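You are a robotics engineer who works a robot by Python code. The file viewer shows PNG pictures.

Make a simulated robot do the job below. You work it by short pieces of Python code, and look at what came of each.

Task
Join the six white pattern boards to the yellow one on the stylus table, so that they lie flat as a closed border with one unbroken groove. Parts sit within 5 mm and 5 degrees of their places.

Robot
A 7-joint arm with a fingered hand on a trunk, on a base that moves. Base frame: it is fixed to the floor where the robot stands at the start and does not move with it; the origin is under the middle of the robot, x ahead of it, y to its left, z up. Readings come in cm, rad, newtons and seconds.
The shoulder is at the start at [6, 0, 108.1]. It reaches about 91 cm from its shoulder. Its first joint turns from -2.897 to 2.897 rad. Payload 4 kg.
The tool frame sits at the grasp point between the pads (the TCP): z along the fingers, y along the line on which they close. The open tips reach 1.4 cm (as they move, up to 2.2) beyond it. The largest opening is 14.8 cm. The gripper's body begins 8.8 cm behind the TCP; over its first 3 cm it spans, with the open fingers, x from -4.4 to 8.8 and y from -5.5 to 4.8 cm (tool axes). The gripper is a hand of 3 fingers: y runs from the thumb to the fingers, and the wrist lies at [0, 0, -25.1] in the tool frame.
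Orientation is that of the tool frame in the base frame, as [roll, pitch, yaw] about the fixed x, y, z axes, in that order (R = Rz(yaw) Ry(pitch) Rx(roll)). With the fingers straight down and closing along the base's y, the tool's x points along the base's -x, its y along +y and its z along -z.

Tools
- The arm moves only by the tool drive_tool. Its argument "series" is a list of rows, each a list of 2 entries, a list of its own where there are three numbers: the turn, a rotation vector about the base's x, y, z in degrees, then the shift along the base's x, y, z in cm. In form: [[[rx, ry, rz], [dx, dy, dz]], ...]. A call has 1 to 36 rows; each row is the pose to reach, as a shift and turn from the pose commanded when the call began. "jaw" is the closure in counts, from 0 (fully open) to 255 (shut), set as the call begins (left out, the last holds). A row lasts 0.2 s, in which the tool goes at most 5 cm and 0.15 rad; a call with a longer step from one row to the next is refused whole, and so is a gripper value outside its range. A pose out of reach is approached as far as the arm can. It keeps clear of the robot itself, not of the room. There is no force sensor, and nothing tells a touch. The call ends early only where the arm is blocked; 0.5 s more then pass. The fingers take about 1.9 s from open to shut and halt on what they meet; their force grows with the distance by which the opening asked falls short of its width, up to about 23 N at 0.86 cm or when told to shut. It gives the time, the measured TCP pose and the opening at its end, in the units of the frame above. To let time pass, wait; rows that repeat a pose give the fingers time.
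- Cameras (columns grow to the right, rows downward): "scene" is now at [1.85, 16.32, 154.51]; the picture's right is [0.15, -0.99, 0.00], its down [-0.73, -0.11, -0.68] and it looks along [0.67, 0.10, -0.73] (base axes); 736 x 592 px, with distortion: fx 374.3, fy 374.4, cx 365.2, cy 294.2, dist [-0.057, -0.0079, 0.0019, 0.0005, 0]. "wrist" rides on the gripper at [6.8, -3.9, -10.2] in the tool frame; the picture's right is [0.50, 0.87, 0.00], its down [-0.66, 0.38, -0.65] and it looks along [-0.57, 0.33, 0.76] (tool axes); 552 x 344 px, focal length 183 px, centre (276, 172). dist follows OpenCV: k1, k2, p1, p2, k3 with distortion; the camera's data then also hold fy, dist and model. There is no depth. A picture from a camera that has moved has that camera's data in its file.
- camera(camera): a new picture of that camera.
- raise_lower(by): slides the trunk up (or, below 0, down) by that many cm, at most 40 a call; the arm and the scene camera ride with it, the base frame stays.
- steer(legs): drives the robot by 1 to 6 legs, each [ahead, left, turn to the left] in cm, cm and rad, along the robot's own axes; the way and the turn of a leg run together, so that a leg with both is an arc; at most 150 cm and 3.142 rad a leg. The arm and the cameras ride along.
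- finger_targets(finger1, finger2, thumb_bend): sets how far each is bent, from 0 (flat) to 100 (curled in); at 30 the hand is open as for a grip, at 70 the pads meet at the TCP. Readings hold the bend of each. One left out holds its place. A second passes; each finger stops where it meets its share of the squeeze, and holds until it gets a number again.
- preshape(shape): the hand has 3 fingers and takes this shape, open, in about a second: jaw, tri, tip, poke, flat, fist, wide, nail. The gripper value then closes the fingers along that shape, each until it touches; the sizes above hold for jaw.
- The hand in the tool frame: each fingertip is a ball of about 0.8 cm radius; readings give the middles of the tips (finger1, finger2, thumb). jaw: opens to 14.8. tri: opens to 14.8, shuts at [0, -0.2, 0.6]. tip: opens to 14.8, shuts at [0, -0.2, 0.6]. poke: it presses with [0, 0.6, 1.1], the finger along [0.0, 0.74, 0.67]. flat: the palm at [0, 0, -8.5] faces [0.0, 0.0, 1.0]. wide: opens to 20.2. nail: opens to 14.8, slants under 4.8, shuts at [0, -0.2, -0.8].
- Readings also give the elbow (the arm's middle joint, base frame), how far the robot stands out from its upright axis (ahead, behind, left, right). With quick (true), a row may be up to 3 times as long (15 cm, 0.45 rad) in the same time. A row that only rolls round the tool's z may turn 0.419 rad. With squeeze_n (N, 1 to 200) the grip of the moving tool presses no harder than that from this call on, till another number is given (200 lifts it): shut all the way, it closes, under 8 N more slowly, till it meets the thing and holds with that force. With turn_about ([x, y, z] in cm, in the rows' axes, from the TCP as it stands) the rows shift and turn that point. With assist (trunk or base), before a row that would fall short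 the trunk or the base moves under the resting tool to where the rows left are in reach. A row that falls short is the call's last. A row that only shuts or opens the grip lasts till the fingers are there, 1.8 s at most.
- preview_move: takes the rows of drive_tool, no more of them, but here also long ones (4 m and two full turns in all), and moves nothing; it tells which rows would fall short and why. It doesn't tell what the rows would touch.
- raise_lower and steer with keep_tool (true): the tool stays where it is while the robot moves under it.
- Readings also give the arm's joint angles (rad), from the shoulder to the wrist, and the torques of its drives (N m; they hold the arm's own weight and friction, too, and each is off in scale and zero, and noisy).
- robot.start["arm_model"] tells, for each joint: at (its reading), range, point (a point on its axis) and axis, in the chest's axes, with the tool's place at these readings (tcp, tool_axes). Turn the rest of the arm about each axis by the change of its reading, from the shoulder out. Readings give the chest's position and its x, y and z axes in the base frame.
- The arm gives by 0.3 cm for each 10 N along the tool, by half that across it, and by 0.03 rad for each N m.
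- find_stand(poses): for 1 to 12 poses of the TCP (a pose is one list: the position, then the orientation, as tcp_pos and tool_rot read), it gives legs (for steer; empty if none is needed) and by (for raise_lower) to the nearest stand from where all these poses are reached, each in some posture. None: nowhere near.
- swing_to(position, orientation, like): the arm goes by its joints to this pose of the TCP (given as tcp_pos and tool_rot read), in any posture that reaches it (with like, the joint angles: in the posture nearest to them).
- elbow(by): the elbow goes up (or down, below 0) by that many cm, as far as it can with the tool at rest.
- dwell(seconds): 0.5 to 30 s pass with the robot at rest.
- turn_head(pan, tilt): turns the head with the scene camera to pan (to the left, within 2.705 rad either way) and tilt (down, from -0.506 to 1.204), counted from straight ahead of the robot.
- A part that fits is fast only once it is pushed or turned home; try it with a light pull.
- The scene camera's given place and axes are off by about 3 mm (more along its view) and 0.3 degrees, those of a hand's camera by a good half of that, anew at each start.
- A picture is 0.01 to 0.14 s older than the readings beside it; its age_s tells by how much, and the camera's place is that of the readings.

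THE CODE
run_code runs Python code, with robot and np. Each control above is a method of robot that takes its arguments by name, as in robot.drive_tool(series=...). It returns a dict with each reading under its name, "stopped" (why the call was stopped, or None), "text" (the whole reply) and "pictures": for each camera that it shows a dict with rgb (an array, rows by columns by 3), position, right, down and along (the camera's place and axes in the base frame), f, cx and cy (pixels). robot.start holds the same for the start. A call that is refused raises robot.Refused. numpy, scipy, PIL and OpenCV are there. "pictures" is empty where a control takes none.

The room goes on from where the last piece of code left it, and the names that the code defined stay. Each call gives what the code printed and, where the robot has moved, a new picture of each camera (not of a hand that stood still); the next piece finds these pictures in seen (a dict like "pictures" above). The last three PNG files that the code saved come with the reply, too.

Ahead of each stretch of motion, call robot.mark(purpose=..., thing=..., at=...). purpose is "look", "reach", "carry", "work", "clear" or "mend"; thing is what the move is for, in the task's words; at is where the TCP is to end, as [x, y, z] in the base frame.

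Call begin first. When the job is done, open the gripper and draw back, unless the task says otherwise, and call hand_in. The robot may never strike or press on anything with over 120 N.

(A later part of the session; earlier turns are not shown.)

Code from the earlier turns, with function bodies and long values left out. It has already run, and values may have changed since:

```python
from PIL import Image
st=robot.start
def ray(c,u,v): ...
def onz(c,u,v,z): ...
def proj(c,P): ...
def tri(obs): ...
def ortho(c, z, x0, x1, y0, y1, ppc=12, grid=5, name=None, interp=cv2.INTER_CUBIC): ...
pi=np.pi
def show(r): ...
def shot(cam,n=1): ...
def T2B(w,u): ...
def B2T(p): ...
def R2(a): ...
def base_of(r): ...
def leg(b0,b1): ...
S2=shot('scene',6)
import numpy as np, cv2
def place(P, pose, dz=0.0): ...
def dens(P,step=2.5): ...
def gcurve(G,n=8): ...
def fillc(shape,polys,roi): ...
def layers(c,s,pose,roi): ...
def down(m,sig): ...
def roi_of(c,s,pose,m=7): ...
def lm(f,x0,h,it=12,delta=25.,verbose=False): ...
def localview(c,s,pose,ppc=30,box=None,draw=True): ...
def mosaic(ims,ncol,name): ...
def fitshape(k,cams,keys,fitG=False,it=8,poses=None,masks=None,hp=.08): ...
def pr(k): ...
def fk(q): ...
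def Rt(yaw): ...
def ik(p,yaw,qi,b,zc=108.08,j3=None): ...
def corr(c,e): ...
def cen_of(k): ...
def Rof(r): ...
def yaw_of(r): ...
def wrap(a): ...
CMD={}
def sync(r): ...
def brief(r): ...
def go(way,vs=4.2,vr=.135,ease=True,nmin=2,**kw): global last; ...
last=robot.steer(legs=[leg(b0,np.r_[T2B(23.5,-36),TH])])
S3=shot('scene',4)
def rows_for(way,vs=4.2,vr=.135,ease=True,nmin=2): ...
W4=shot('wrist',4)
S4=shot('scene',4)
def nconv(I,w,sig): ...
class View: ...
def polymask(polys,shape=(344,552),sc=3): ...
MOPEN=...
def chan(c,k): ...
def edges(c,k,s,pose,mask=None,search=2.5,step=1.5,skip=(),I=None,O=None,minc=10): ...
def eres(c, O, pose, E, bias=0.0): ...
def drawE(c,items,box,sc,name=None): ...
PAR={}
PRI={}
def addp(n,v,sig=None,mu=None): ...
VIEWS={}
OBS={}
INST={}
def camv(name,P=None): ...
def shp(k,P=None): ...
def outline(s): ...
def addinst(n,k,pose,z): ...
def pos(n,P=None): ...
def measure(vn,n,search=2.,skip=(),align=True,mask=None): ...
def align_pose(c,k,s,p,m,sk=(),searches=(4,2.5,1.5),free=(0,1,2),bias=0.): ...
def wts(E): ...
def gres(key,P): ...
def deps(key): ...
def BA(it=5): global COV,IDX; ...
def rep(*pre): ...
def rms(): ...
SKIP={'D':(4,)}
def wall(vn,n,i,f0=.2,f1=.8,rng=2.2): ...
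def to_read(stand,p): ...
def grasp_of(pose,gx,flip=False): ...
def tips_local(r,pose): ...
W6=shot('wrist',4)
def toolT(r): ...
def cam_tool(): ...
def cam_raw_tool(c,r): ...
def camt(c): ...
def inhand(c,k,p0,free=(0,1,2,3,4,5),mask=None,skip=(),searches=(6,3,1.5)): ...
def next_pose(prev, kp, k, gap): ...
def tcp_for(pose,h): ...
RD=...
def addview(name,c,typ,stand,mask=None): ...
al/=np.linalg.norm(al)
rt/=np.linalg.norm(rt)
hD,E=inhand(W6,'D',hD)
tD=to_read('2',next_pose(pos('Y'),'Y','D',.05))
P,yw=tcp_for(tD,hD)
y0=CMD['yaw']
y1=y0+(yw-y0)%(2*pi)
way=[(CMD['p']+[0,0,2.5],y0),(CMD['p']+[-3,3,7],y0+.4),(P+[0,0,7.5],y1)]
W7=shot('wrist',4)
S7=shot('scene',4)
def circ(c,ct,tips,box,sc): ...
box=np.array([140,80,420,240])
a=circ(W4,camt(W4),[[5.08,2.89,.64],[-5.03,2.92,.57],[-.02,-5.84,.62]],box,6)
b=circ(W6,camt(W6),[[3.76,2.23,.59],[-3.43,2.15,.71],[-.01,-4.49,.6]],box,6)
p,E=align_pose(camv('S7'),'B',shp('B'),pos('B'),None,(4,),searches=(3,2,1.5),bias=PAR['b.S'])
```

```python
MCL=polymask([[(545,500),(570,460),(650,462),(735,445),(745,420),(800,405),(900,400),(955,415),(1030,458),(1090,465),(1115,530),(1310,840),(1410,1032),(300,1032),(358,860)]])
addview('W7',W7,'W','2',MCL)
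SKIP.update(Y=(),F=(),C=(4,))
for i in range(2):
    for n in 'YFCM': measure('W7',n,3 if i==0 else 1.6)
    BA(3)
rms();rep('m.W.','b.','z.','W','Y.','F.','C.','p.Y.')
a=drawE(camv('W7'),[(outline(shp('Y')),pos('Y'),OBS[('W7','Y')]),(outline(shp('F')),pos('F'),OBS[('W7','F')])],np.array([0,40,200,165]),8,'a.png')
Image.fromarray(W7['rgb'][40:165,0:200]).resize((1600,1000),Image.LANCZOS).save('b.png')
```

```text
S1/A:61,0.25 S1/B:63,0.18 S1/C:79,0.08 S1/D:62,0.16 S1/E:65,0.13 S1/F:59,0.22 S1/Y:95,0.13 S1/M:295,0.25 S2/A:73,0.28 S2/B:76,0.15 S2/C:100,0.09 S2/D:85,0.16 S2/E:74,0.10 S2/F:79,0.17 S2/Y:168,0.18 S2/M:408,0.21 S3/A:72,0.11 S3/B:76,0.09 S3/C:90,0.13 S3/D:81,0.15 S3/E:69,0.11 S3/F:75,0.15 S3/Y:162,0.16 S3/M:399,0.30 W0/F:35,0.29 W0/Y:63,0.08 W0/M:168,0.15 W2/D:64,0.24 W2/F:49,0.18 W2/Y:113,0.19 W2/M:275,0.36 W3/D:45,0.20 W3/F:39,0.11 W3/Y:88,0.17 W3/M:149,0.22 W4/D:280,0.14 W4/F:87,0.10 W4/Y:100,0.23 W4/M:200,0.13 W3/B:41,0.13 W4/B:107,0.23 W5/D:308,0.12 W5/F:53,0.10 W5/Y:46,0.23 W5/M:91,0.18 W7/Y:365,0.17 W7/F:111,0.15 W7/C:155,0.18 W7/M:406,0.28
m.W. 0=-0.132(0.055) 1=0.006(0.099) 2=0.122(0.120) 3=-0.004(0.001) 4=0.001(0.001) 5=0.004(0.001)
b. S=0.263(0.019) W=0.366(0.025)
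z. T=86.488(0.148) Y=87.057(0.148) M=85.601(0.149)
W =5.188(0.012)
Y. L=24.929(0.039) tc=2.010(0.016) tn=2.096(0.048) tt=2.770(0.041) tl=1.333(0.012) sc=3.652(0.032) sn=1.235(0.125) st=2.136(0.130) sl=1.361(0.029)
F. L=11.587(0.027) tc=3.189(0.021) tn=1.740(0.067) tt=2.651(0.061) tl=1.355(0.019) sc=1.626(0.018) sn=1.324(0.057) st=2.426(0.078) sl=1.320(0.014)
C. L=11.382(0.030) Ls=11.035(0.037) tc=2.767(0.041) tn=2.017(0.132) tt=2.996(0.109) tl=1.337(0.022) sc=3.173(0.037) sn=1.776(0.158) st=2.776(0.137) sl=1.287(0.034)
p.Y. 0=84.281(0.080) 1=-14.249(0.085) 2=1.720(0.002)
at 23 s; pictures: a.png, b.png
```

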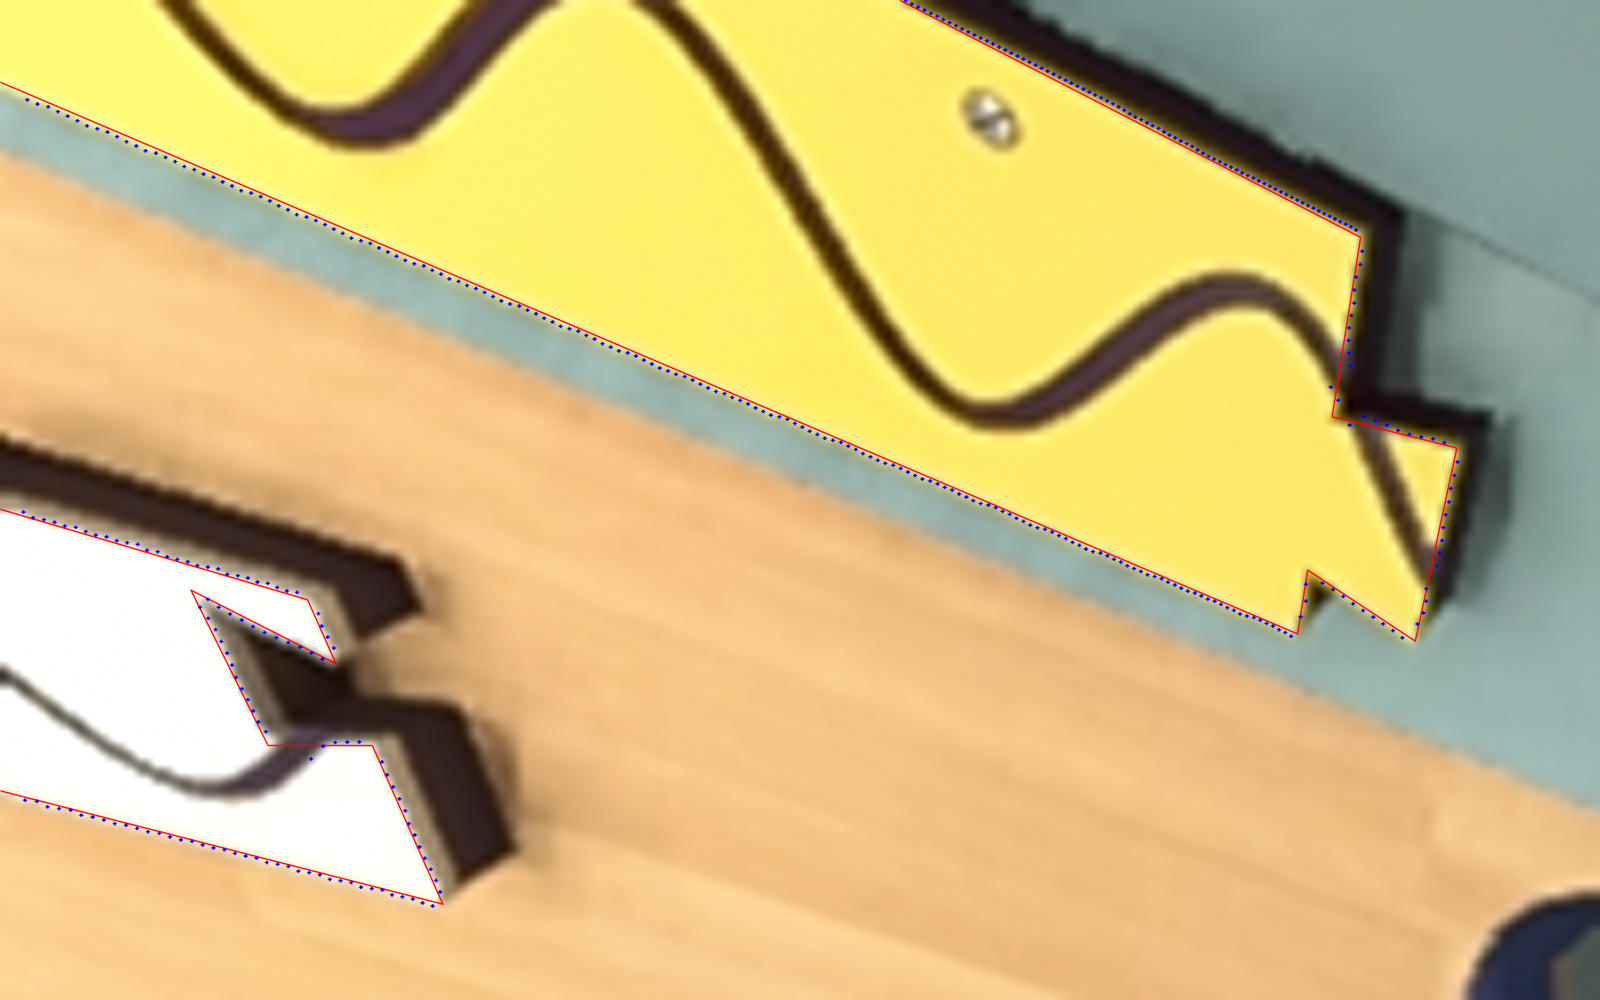

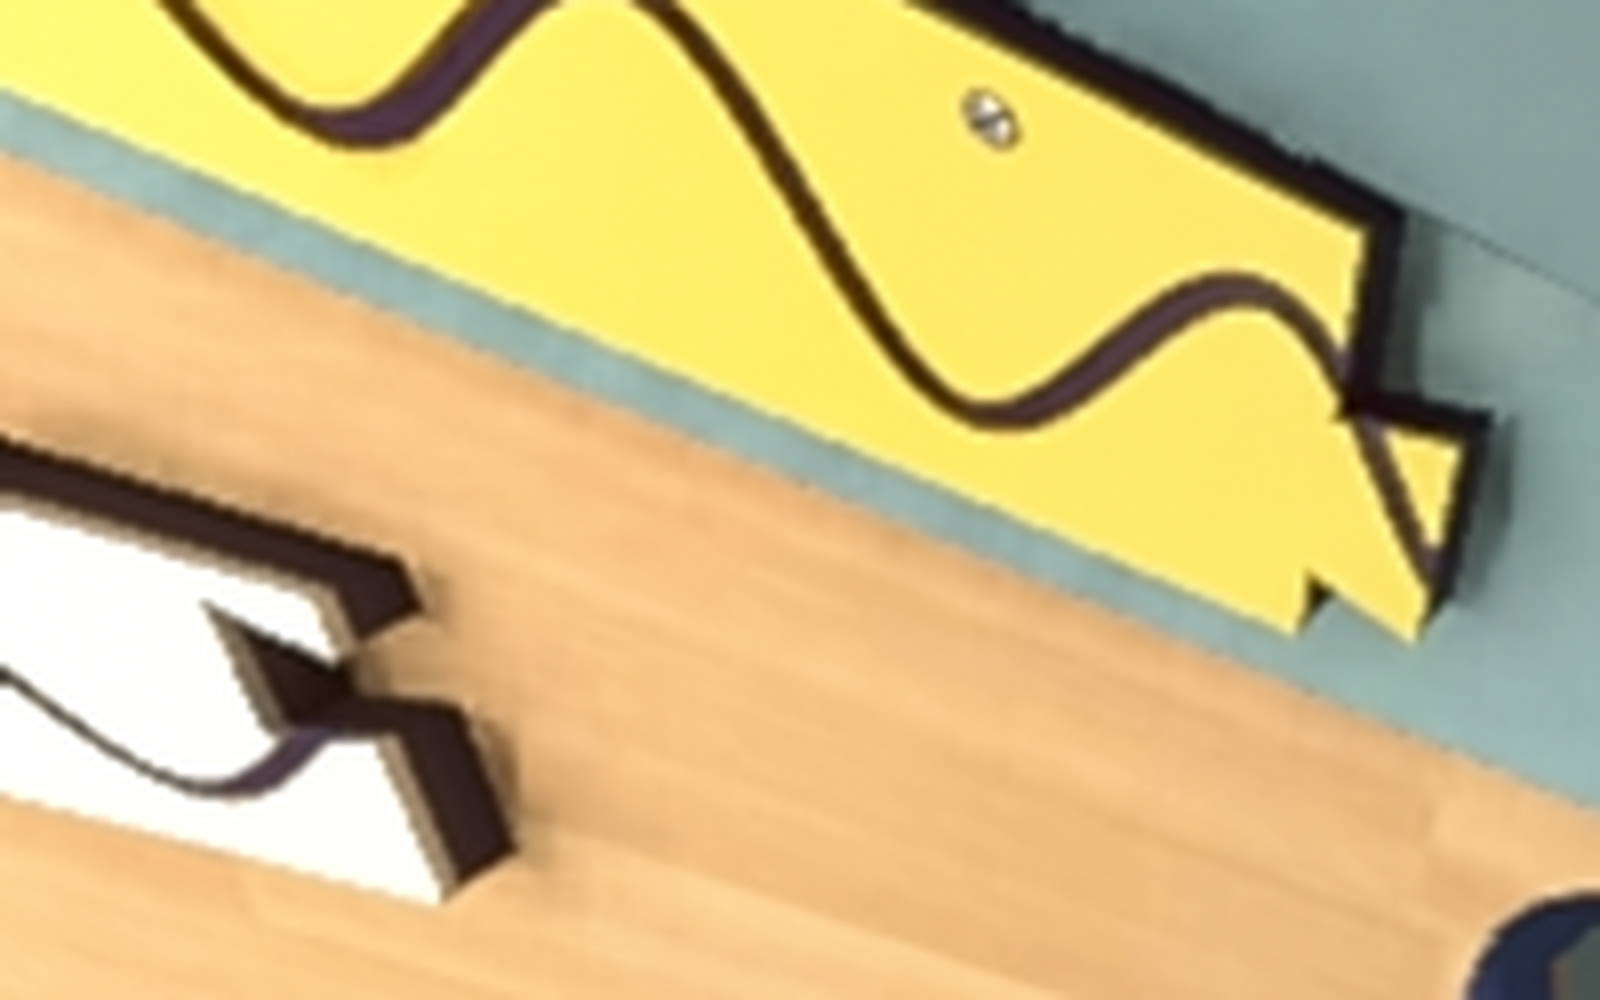

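```python
addinst('D2','D',[94.89,-20.03,-1.194],'z.T'); measure('S7','D2',1.6); BA(2)
pD=to_read('2',pos('D2')); gD=grasp_of(pD,6.6); print(pD,gD)
robot.mark(purpose='mend',thing='white corner board that slipped from the fingers',at=[*gD,86.3])
y0=CMD['yaw']; y1=y0-(y0-pD[2])%(2*pi)
way=[([gD[0]-2,gD[1]+3,93],y1+.25),([*gD,89.3],y1)]
print(robot.preview_move(series=rows_for(way,vr=.147))['text'])
r=go(way,vr=.147,jaw=78)
W8=shot('wrist',4); addview('W8',W8,'W','2',MOPEN)
for i in range(2):
    for n in ('D2','F','Y','M'): measure('W8',n,3 if i==0 else 1.6)
    BA(2)
rep('m.W.','z.','W','D.','p.D2.','v.W8.')
drawE(camv('W8'),[(outline(shp(INST[n][0])),pos(n),OBS.get(('W8',n))) for n in ('D2','F','Y','M')],np.array([0,0,552,344]),3,'a.png');
```

```text
[np.float64(94.78131430331231), np.float64(-19.874678161768426), np.float64(-1.191548764218062), np.float64(86.48768138197516)] [ 98.58362849 -25.46414763]
every row is in reach
fingertips at the last pose, as now bent (base frame): [[98.5, -26.1, 88.6], [98.1, -25.0, 88.6], [99.2, -25.1, 88.8]]
32 rows; cmd [ 98.58 -25.46  89.3 ] -1.192
stopped None tcp [98.55, -25.23, 89.31] [3.136, 0.002, -1.19] open 9.91 
 q [-0.168, 1.223, -0.754, 0.677, 0.71, 1.412, 2.632] tq [0.04, -21.89, -2.21, -3.22, 0.04, 0.0, 0.05] 
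 tips [[5.12, 3.07, 0.57], [-5.04, 2.97, 0.61], [0.0, -5.92, 0.54]] bend [42.0, 42.0, 44.0] chest [28.78, -32.37, 107.99] elbow [66.29, -23.19, 117.0]
m.W. 0=-0.127(0.052) 1=0.020(0.098) 2=0.149(0.119) 3=-0.004(0.001) 4=0.001(0.001) 5=0.004(0.001)
z. T=86.482(0.147) Y=87.052(0.147) M=85.593(0.147)
W =5.186(0.011)
D. L=11.389(0.021) Ls=11.084(0.022) tc=2.997(0.100) tn=1.432(0.201) tt=2.209(0.201) tl=1.315(0.005) sc=2.381(0.111) sn=2.016(0.244) st=2.846(0.257) sl=1.317(0.030)
p.D2. 0=94.785(0.083) 1=-19.894(0.087) 2=-1.194(0.002)
v.W8. 0=0.065(0.049) 1=0.018(0.043) 2=0.075(0.041) 3=0.001(0.001) 4=0.000(0.001) 5=0.001(0.001)
at 29 s; pictures: scene, wrist, a.png
```

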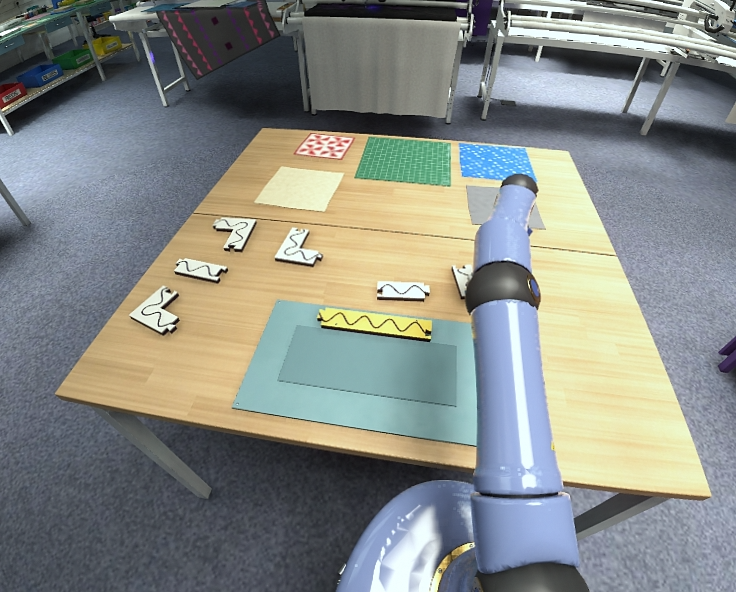

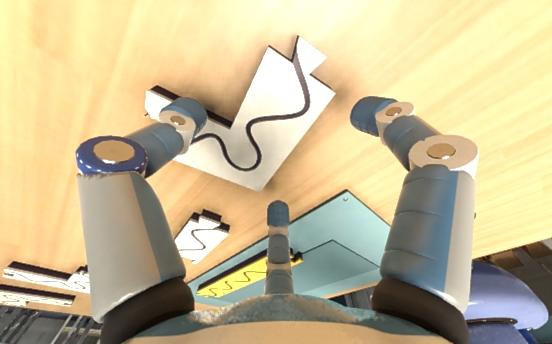

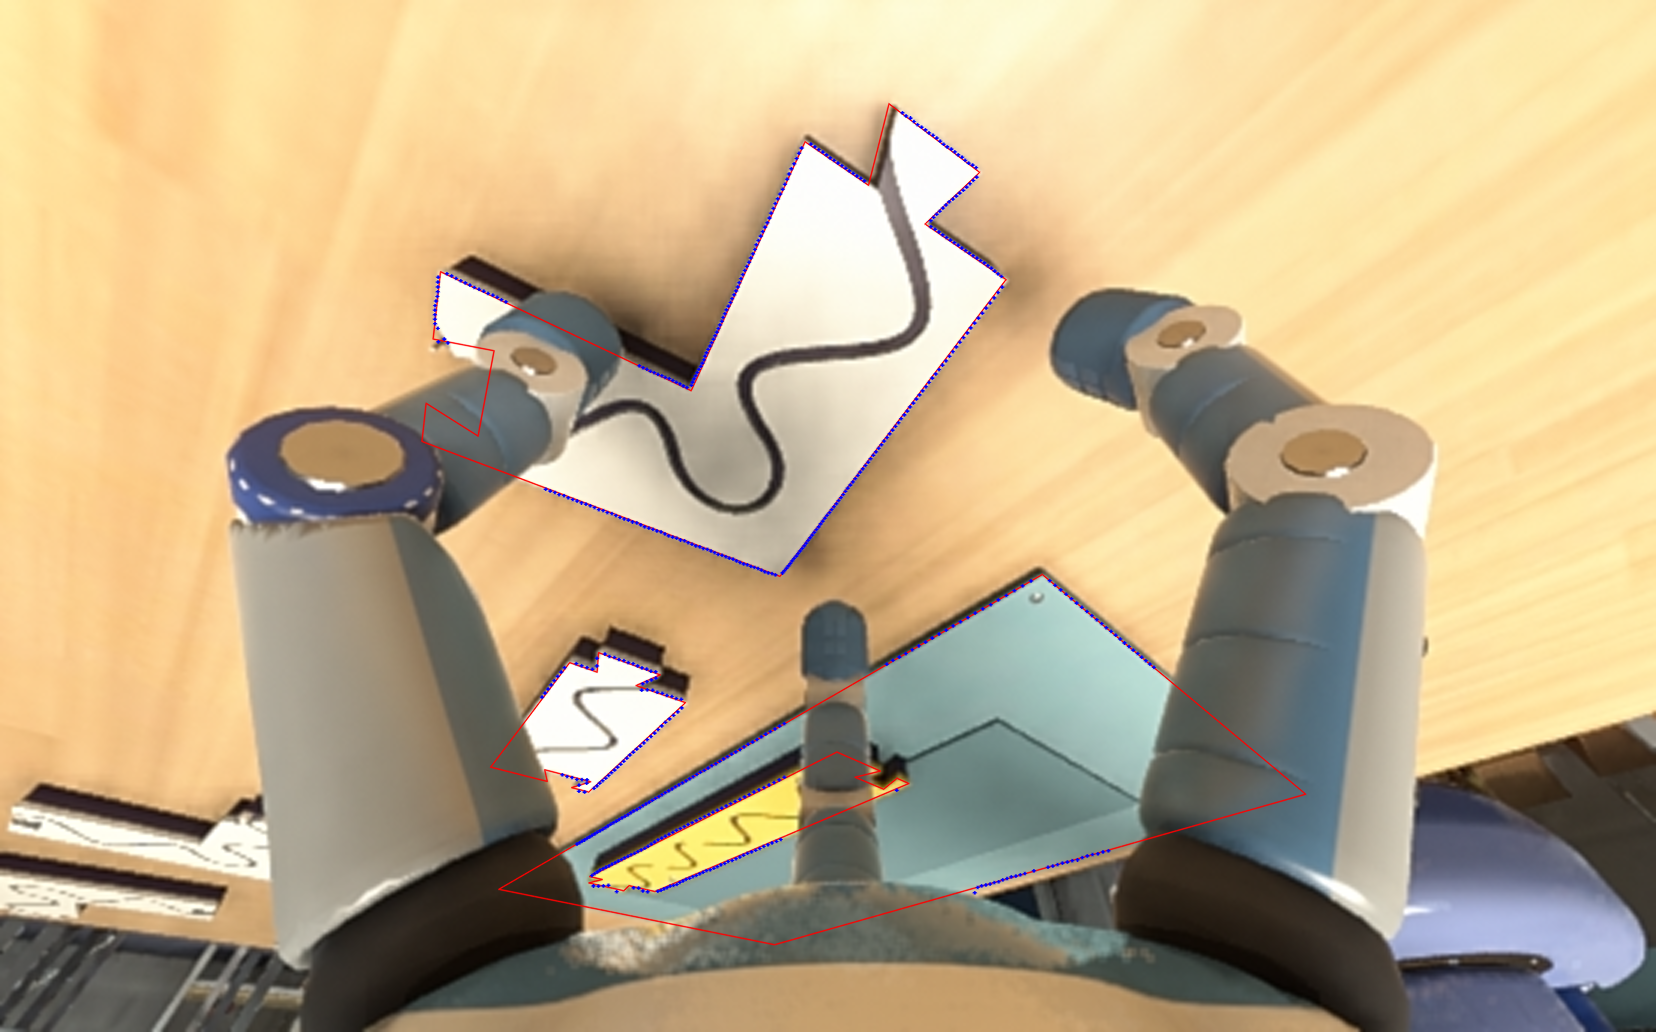

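```python
def rel_pose(vn,n):
    # pose of instance n in the upright tool frame of view vn
    c=camv(vn); ct=camt(VIEWS[vn]['c'])
    Mw=np.stack([c[a] for a in('right','down','along')],1); Mt=np.stack([ct[a] for a in('right','down','along')],1)
    R=Mt@Mw.T; p=pos(n); f=lambda X:R@(X-c['position'])+ct['position']
    o,a,b=[f(x) for x in place(np.array([[4,3],[5,3],[4,4.]]),p)]
    ph=np.arctan2((a-o)[1],(a-o)[0]); return np.r_[o[:2]-R2(ph)@[4,3],ph,o[2],(a-o)[2],(b-o)[2]]
def aim(rel,h):
    # new commanded TCP xy,yaw such that the thing seen at rel comes to lie at h in the tool frame
    dy=wrap(rel[2]-h[2]); t=np.array(rel[:2])-R2(dy)@np.array(h[:2])
    return CMD['p'][:2]+R2(CMD['yaw'])@t,CMD['yaw']+dy
rel=rel_pose('W8','D2'); print(rel.round(3))
xy,yw=aim(rel,[-6.6,-1.43,0]); print(xy,wrap(yw))
tq0=last['joint torques'][1]
for z in (86.4,86.2,86.0,85.8):
    r=go([([*xy,z],yw)],vs=1.2,nmin=1)
    if r['joint torques'][1]-tq0>1.0: break
W9=shot('wrist',4)
h,E=inhand(W9,'D',[-6.6,-1.43,0,0,0,0],mask=MOPEN)
```

```text
[-6.308e+00 -1.550e+00 -4.000e-03 -2.814e+00  3.000e-03  5.000e-03]
[ 98.55578655 -25.79662065] -1.1959149089318917
4 rows; cmd [ 98.56 -25.8   86.4 ] -1.196
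stopped None tcp [98.48, -25.84, 86.4] [3.136, 0.001, -1.197] open 9.93 
 q [-0.166, 1.253, -0.742, 0.712, 0.717, 1.354, 2.62] tq [-0.21, -21.33, -2.67, -2.7, -0.04, 0.17, 0.06] 
 tips [[5.12, 3.07, 0.57], [-5.04, 2.97, 0.61], [0.0, -5.92, 0.54]] bend [42.0, 42.0, 44.0] chest [28.77, -32.37, 108.0] elbow [66.58, -23.39, 116.04]
1 rows; cmd [ 98.56 -25.8   86.2 ] -1.196
stopped None tcp [98.47, -25.82, 86.38] [3.136, -0.001, -1.197] open 9.92 
 q [-0.166, 1.253, -0.742, 0.71, 0.716, 1.354, 2.621] tq [0.82, -18.2, -1.51, -2.23, 0.09, 0.07, 0.08] 
 tips [[5.12, 3.07, 0.57], [-5.04, 2.97, 0.61], [0.0, -5.92, 0.54]] bend [42.0, 42.0, 44.0] chest [28.75, -32.38, 108.0] elbow [66.58, -23.39, 116.04]
inhand D [-6.763e+00 -1.409e+00  2.000e-03  7.500e-02  4.000e-03  7.000e-03] {0: (76, -0.04), 1: (23, 0.02), 2: (18, 0.01), 3: (27, 0.1), 5: (19, -0.01), 6: (65, 0.04), 7: (30, -0.1), 8: (12, -0.19), 13: (66, 0.01)}
at 31 s; pictures: scene, wrist
```

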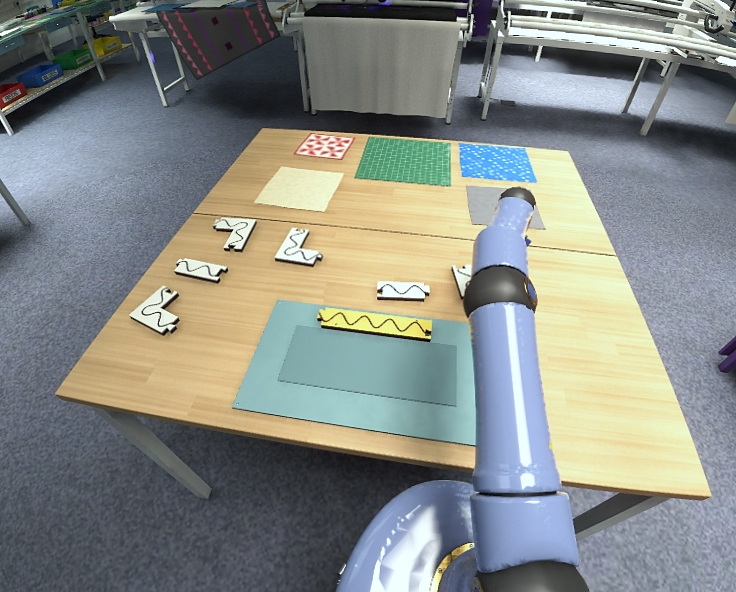

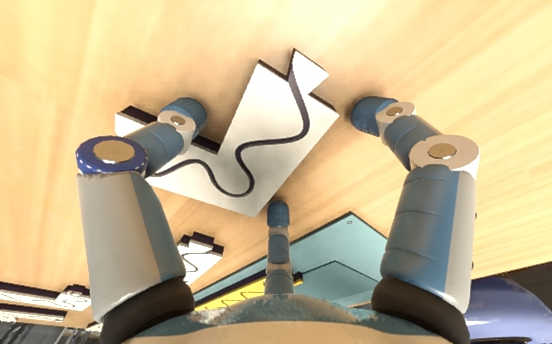

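```python
r=go([([*xy,86.4],yw)],nmin=1,jaw=255,squeeze_n=10)
Wa=shot('wrist',2); h1,E=inhand(Wa,'D',[-6.7,-1.5,0,.07,0,0])
r=go([([*xy,88.4],yw)],vs=.6,ease=False)
Wb=shot('wrist',4); h2,E=inhand(Wb,'D',h1)
drawE(camt(Wb),[(outline(shp('D')),h2,E)],np.array([100,20,400,230]),5,'a.png');
```

```text
1 rows; cmd [ 98.56 -25.8   86.4 ] -1.196
stopped None tcp [98.46, -25.81, 86.39] [3.136, 0.001, -1.197] open 9.28 
 q [-0.168, 1.251, -0.742, 0.714, 0.716, 1.354, 2.62] tq [-0.12, -21.3, -2.01, -3.03, 0.16, -0.02, 0.05] 
 tips [[4.64, 2.73, 0.47], [-4.57, 2.53, 0.67], [0.11, -5.24, 0.63]] bend [45.0, 46.0, 45.0] chest [28.77, -32.38, 107.99] elbow [66.58, -23.39, 116.04]
inhand D [-6.749e+00 -1.407e+00  3.000e-03  5.200e-02  4.000e-03  8.000e-03] {0: (50, -0.03), 1: (20, -0.02), 2: (18, -0.01), 3: (27, 0.11), 5: (19, 0.0), 6: (35, 0.02), 7: (24, -0.06), 8: (13, -0.1), 13: (60, 0.01)}
4 rows; cmd [ 98.56 -25.8   88.4 ] -1.196
stopped None tcp [98.59, -25.67, 88.32] [3.136, 0.001, -1.197] open 6.73 
 q [-0.161, 1.23, -0.744, 0.691, 0.707, 1.391, 2.628] tq [0.29, -21.45, -2.0, -3.39, 0.01, 0.05, 0.07] 
 tips [[2.84, 1.55, 0.63], [-3.79, 2.23, 0.63], [-0.06, -4.49, 0.62]] bend [57.0, 51.0, 50.0] chest [28.79, -32.37, 107.99] elbow [66.27, -23.57, 116.57]
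inhand D [-6.938 -1.222 -0.017  0.324 -0.29   0.099] {0: (14, -0.17), 1: (19, 0.31), 2: (15, 0.45), 3: (23, -0.32), 5: (16, 0.24), 6: (39, 0.05), 7: (2, -0.23), 13: (16, 0.1)}
at 34 s; pictures: scene, wrist, a.png
```

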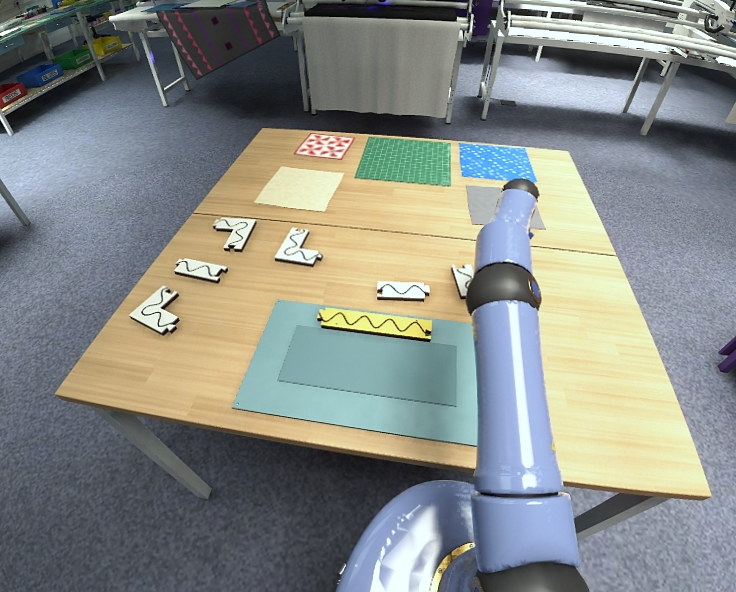

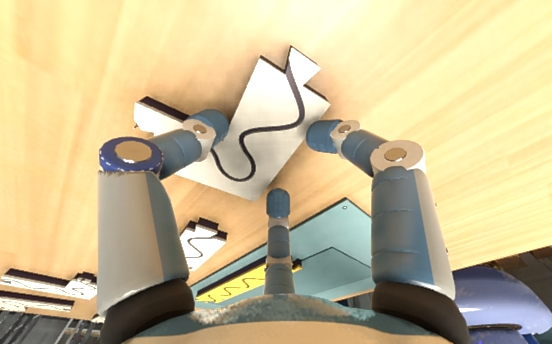

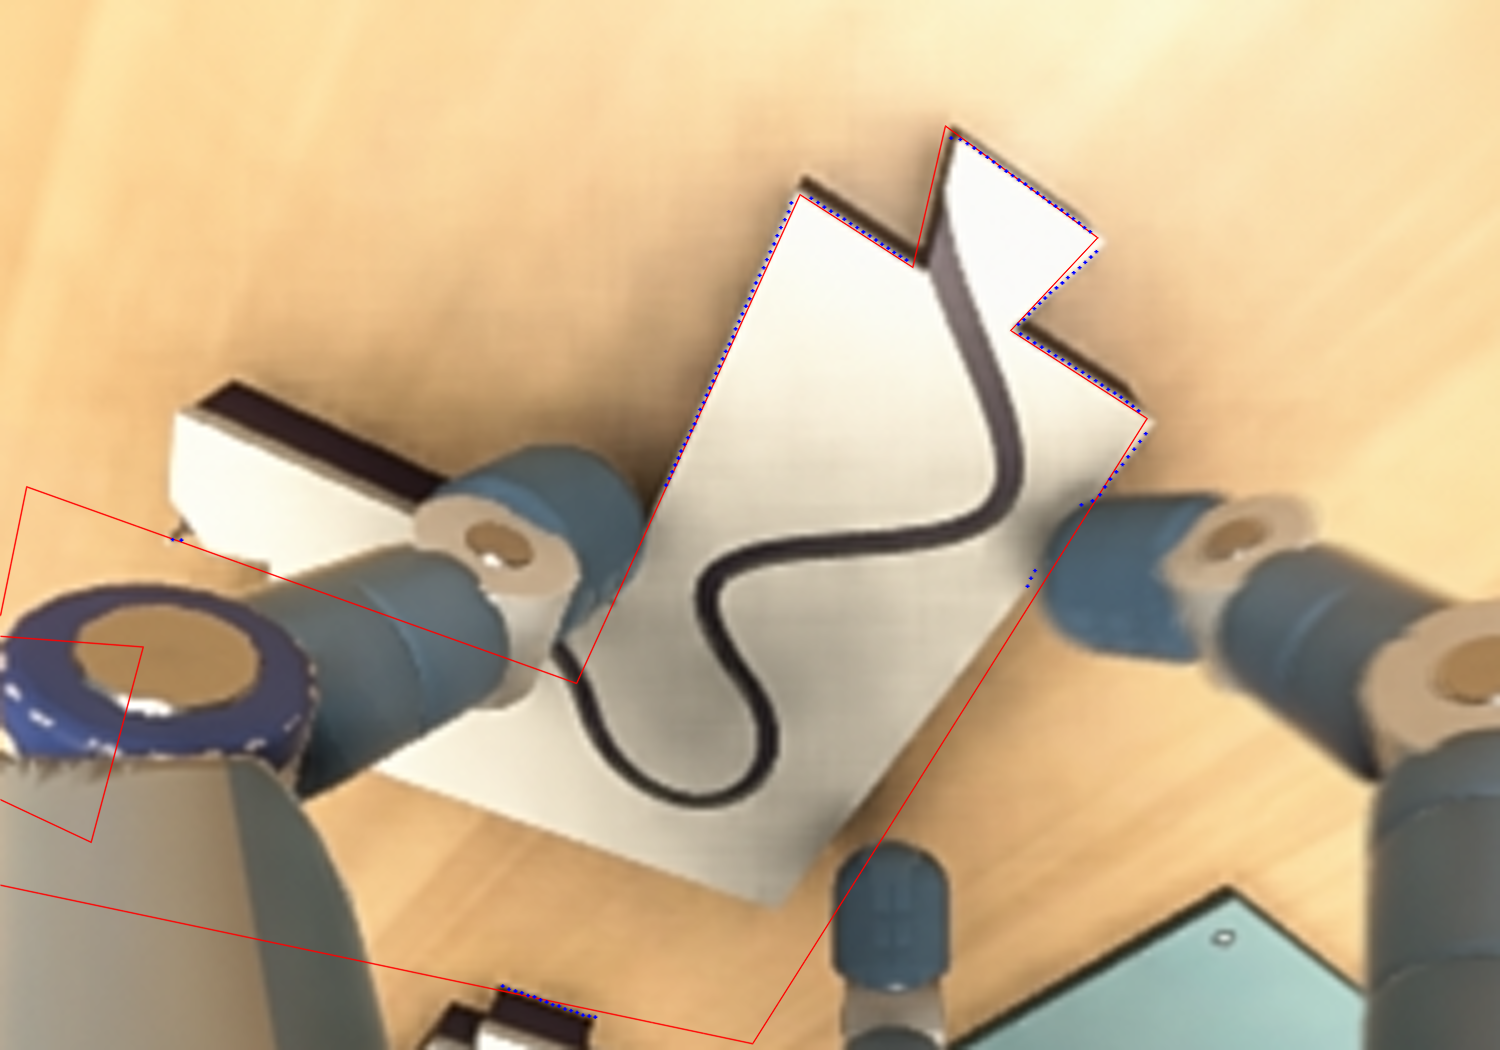

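```python
rr=robot.camera(camera='wrist'); print(rr['text'])
Wc=shot('wrist',2)
Image.fromarray(Wc['rgb']).resize((1656,1032),Image.LANCZOS).save('a.png')
h2,E=inhand(Wc,'D',[-6.75,-1.3,0,-1.85,0,0],free=(0,1,2,3),skip=(0,))
```

```text
taken
inhand D [-6.865e+00 -1.424e+00  2.000e-03 -1.851e+00  0.000e+00  0.000e+00] {1: (21, 0.04), 2: (15, 0.26), 3: (24, 0.01), 5: (16, 0.09), 6: (40, -0.01), 7: (29, -0.26), 8: (13, 0.33), 9: (3, -0.68), 13: (54, -0.19)}
at 36 s; pictures: a.png
```

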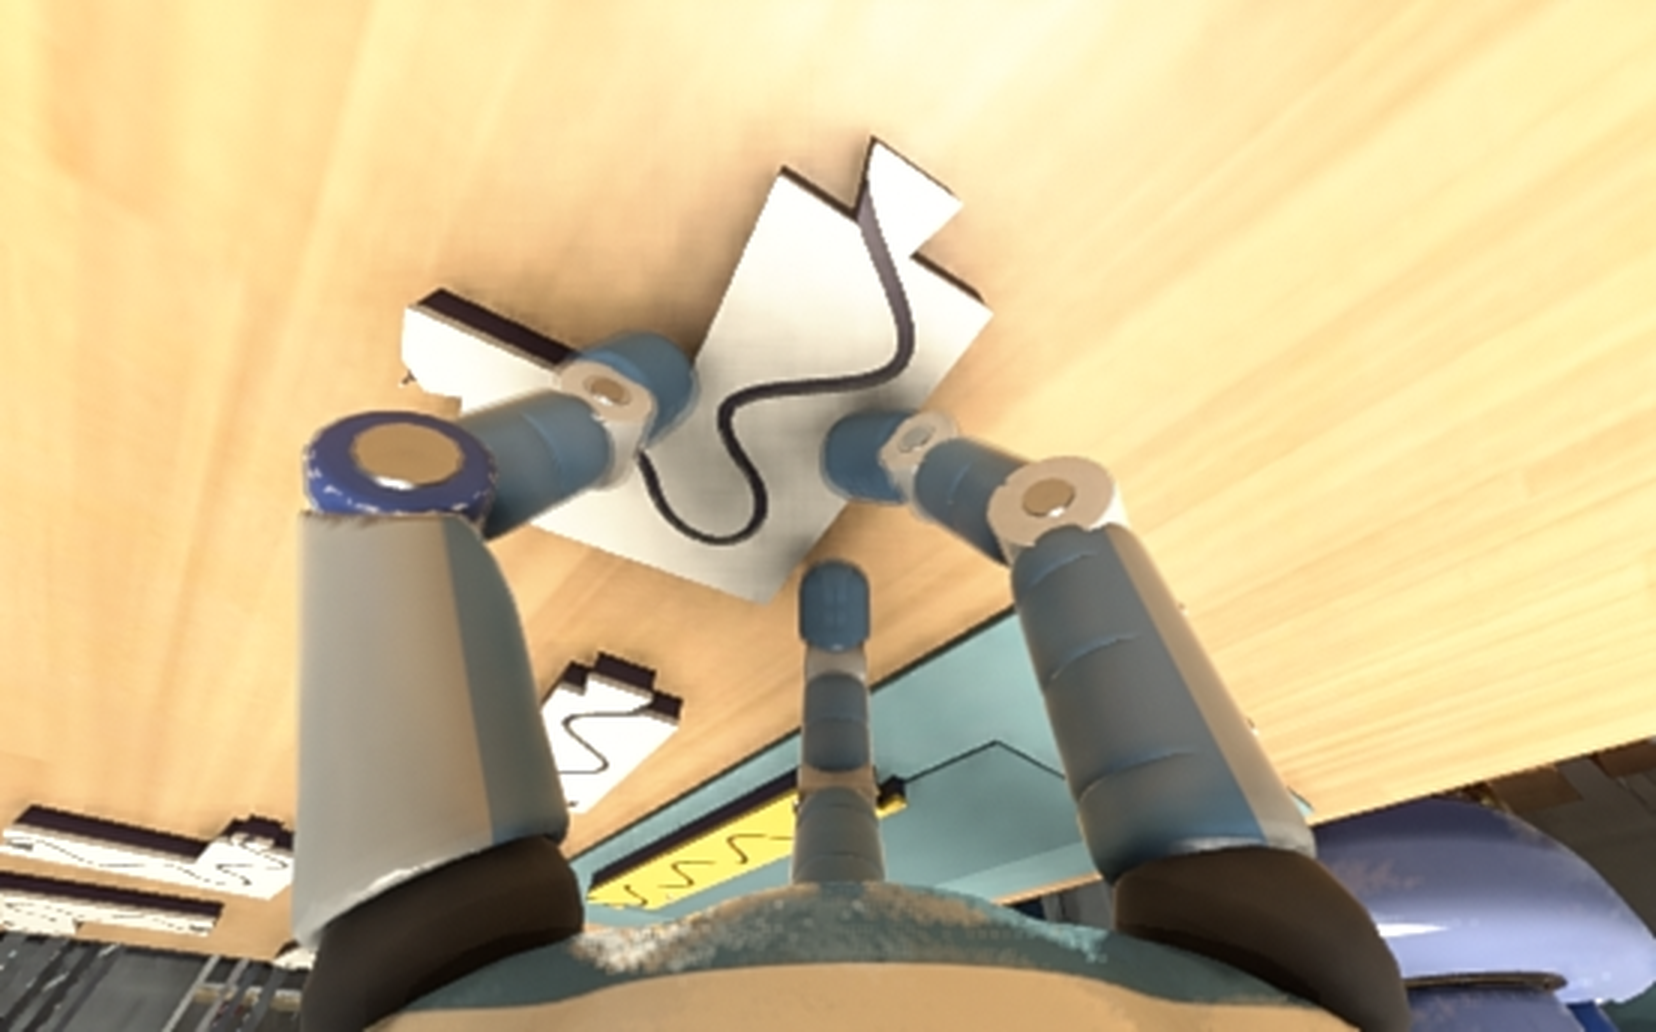

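```python
r=go([(CMD['p'],CMD['yaw'])],nmin=1,jaw=80)
xy,yw=aim([-6.8,-1.41,.002],[-6.6,-1.43,0])
xy=CMD['p'][:2]+ (xy-CMD['p'][:2])*.6
r=go([([*xy,86.52],yw)],vs=.8)
t0=r['clock']
r=go([(CMD['p'],CMD['yaw'])],nmin=1,jaw=255,squeeze_n=200); print(r['clock']-t0)
r=robot.dwell(seconds=1.0); brief(r); last=r
Wa=shot('wrist',2); h1,E=inhand(Wa,'D',[-6.6,-1.5,0,0,0,0])
drawE(camt(Wa),[(outline(shp('D')),h1,E)],np.array([100,20,400,230]),5,'a.png');
```

```text
1 rows; cmd [ 98.56 -25.8   88.4 ] -1.196
stopped None tcp [98.59, -25.69, 88.3] [3.136, 0.001, -1.197] open 9.93 
 q [-0.161, 1.23, -0.744, 0.689, 0.707, 1.391, 2.628] tq [0.32, -22.13, -2.26, -3.27, 0.02, 0.01, 0.02] 
 tips [[5.05, 2.92, 0.58], [-5.03, 2.88, 0.6], [-0.03, -5.86, 0.64]] bend [43.0, 43.0, 44.0] chest [28.78, -32.37, 107.99] elbow [66.27, -23.57, 116.57]
4 rows; cmd [ 98.53 -25.68  86.52] -1.194
stopped None tcp [98.55, -25.63, 86.51] [3.136, 0.001, -1.197] open 9.93 
 q [-0.168, 1.25, -0.735, 0.714, 0.71, 1.353, 2.623] tq [0.17, -20.18, -2.28, -2.92, 0.03, 0.16, 0.07] 
 tips [[5.05, 2.92, 0.58], [-5.03, 2.88, 0.6], [-0.03, -5.86, 0.64]] bend [43.0, 43.0, 43.0] chest [28.78, -32.37, 107.99] elbow [66.69, -23.32, 115.89]
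1 rows; cmd [ 98.53 -25.68  86.52] -1.194
stopped None tcp [98.51, -25.64, 86.54] [3.133, 0.002, -1.198] open 7.13 
 q [-0.168, 1.25, -0.735, 0.714, 0.71, 1.354, 2.623] tq [-0.09, -20.71, -1.92, -2.71, 0.16, -0.18, 0.04] 
 tips [[3.58, 2.08, 0.6], [-3.67, 2.07, 0.59], [-0.01, -4.62, 0.55]] bend [52.0, 51.0, 50.0] chest [28.76, -32.38, 107.99] elbow [66.69, -23.32, 115.89]
1.8999999999999986
stopped None tcp [98.37, -25.52, 86.55] [3.134, 0.009, -1.194] open 6.88 
 q [-0.166, 1.25, -0.733, 0.712, 0.712, 1.358, 2.621] tq [1.33, -19.54, -2.41, -2.81, -0.23, -0.45, 0.03] 
 tips [[3.58, 2.08, 0.6], [-3.33, 1.98, 0.66], [-0.01, -4.62, 0.55]] bend [52.0, 53.0, 50.0] chest [28.74, -32.37, 107.99] elbow [66.69, -23.32, 115.89]
inhand D [-6.615 -1.365  0.009 -0.067  0.009  0.008] {0: (47, -0.05), 1: (22, -0.02), 2: (18, 0.03), 3: (28, 0.05), 5: (19, 0.06), 6: (35, 0.03), 7: (28, -0.08), 8: (13, -0.1), 13: (59, 0.02)}
at 43 s; pictures: scene, wrist, a.png
```

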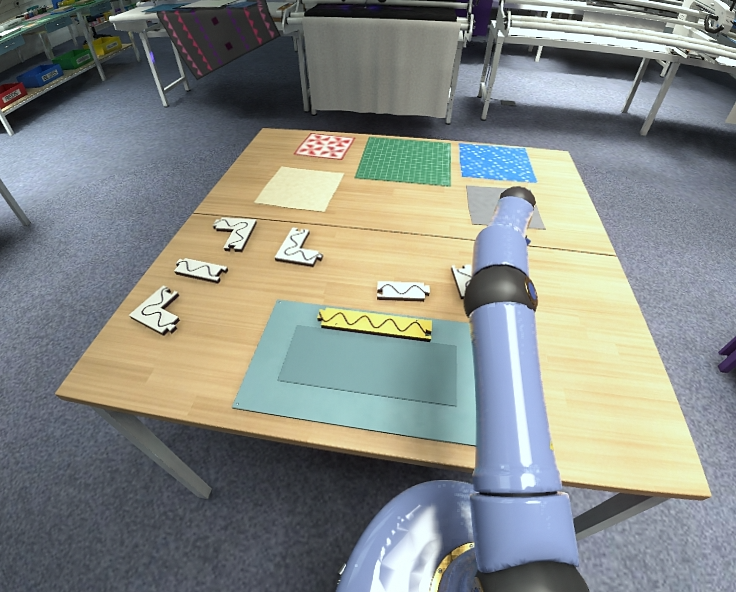

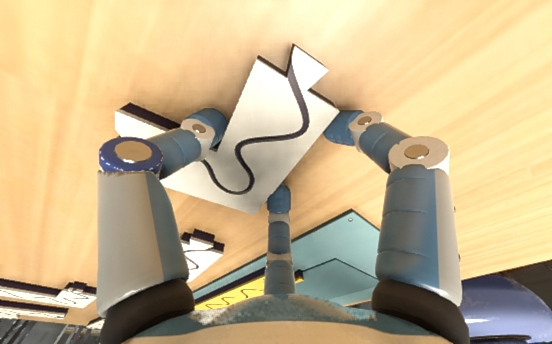

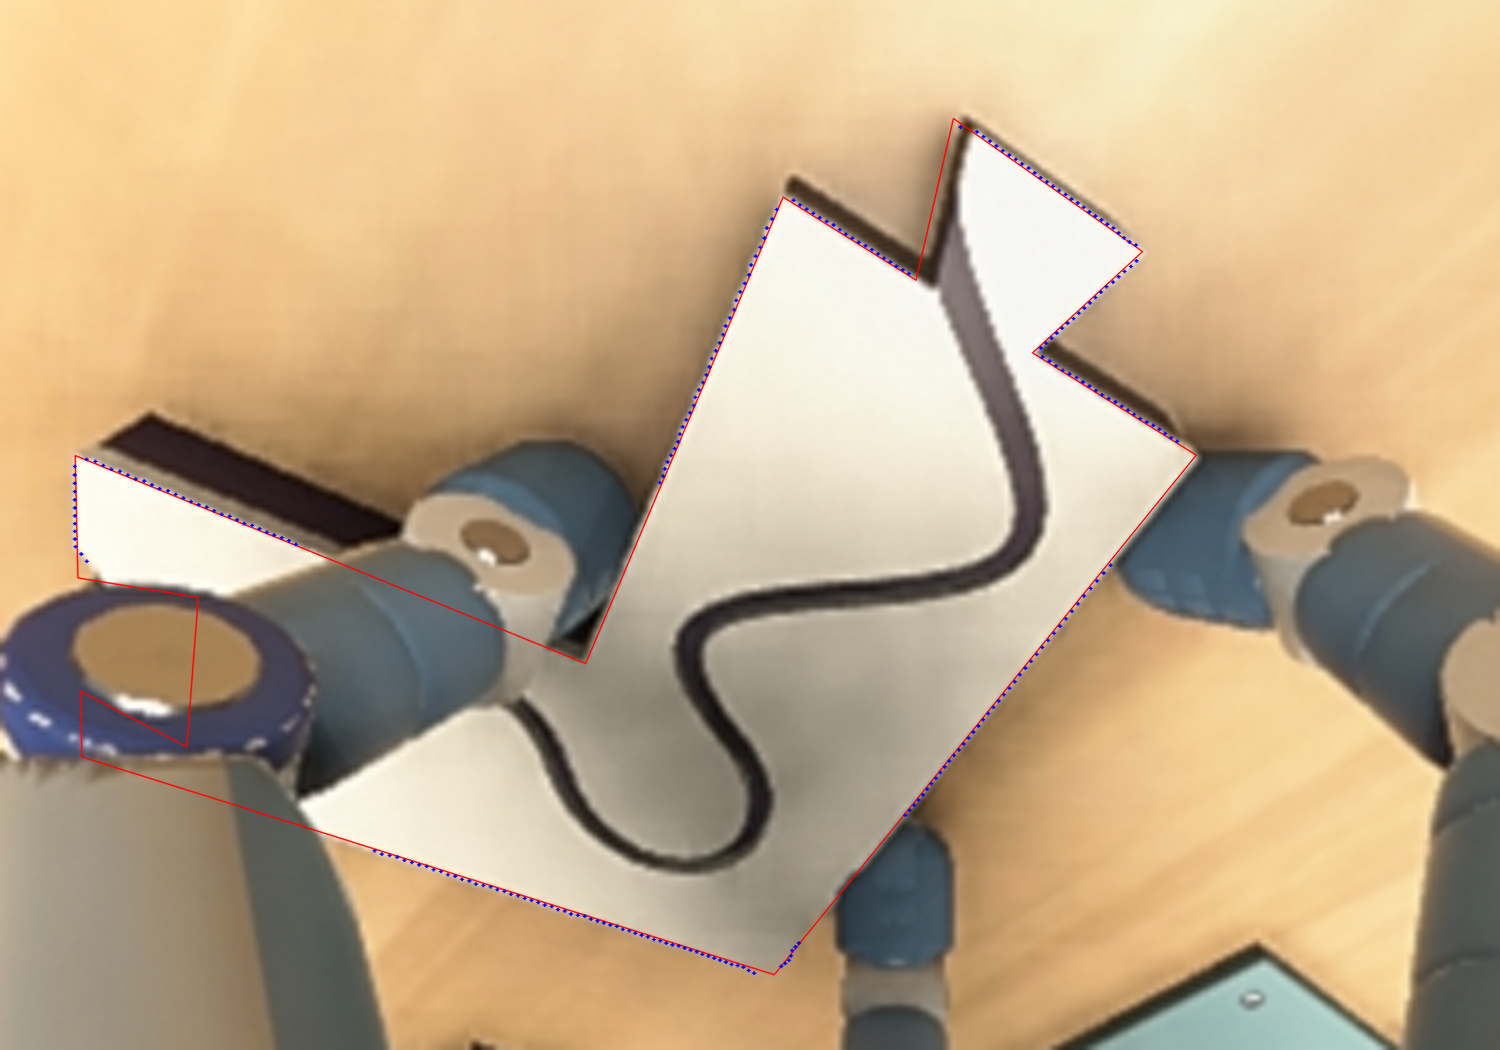

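```python
r=go([([*CMD['p'][:2],88.0],CMD['yaw'])],vs=.4,ease=False)
Wb=shot('wrist',3); h2,E=inhand(Wb,'D',h1)
drawE(camt(Wb),[(outline(shp('D')),h2,E)],np.array([100,20,400,230]),5,'a.png');
```

```text
4 rows; cmd [ 98.53 -25.68  88.  ] -1.194
stopped None tcp [98.48, -25.56, 87.97] [3.137, 0.002, -1.198] open 5.75 
 q [-0.162, 1.232, -0.738, 0.696, 0.703, 1.381, 2.628] tq [0.09, -22.38, -2.34, -3.76, 0.08, 0.03, 0.04] 
 tips [[1.56, 1.62, 0.12], [-1.12, 1.67, 0.12], [-0.07, -4.46, 0.57]] bend [64.0, 66.0, 50.0] chest [28.79, -32.38, 107.99] elbow [66.63, -23.6, 116.67]
inhand D [-7.016 -1.564  0.056 -0.527  0.1   -0.156] {0: (37, 0.05), 1: (3, 0.04), 2: (2, 1.52), 6: (26, 0.07), 8: (6, -0.06), 13: (47, -0.02)}
at 45 s; pictures: scene, wrist, a.png
```

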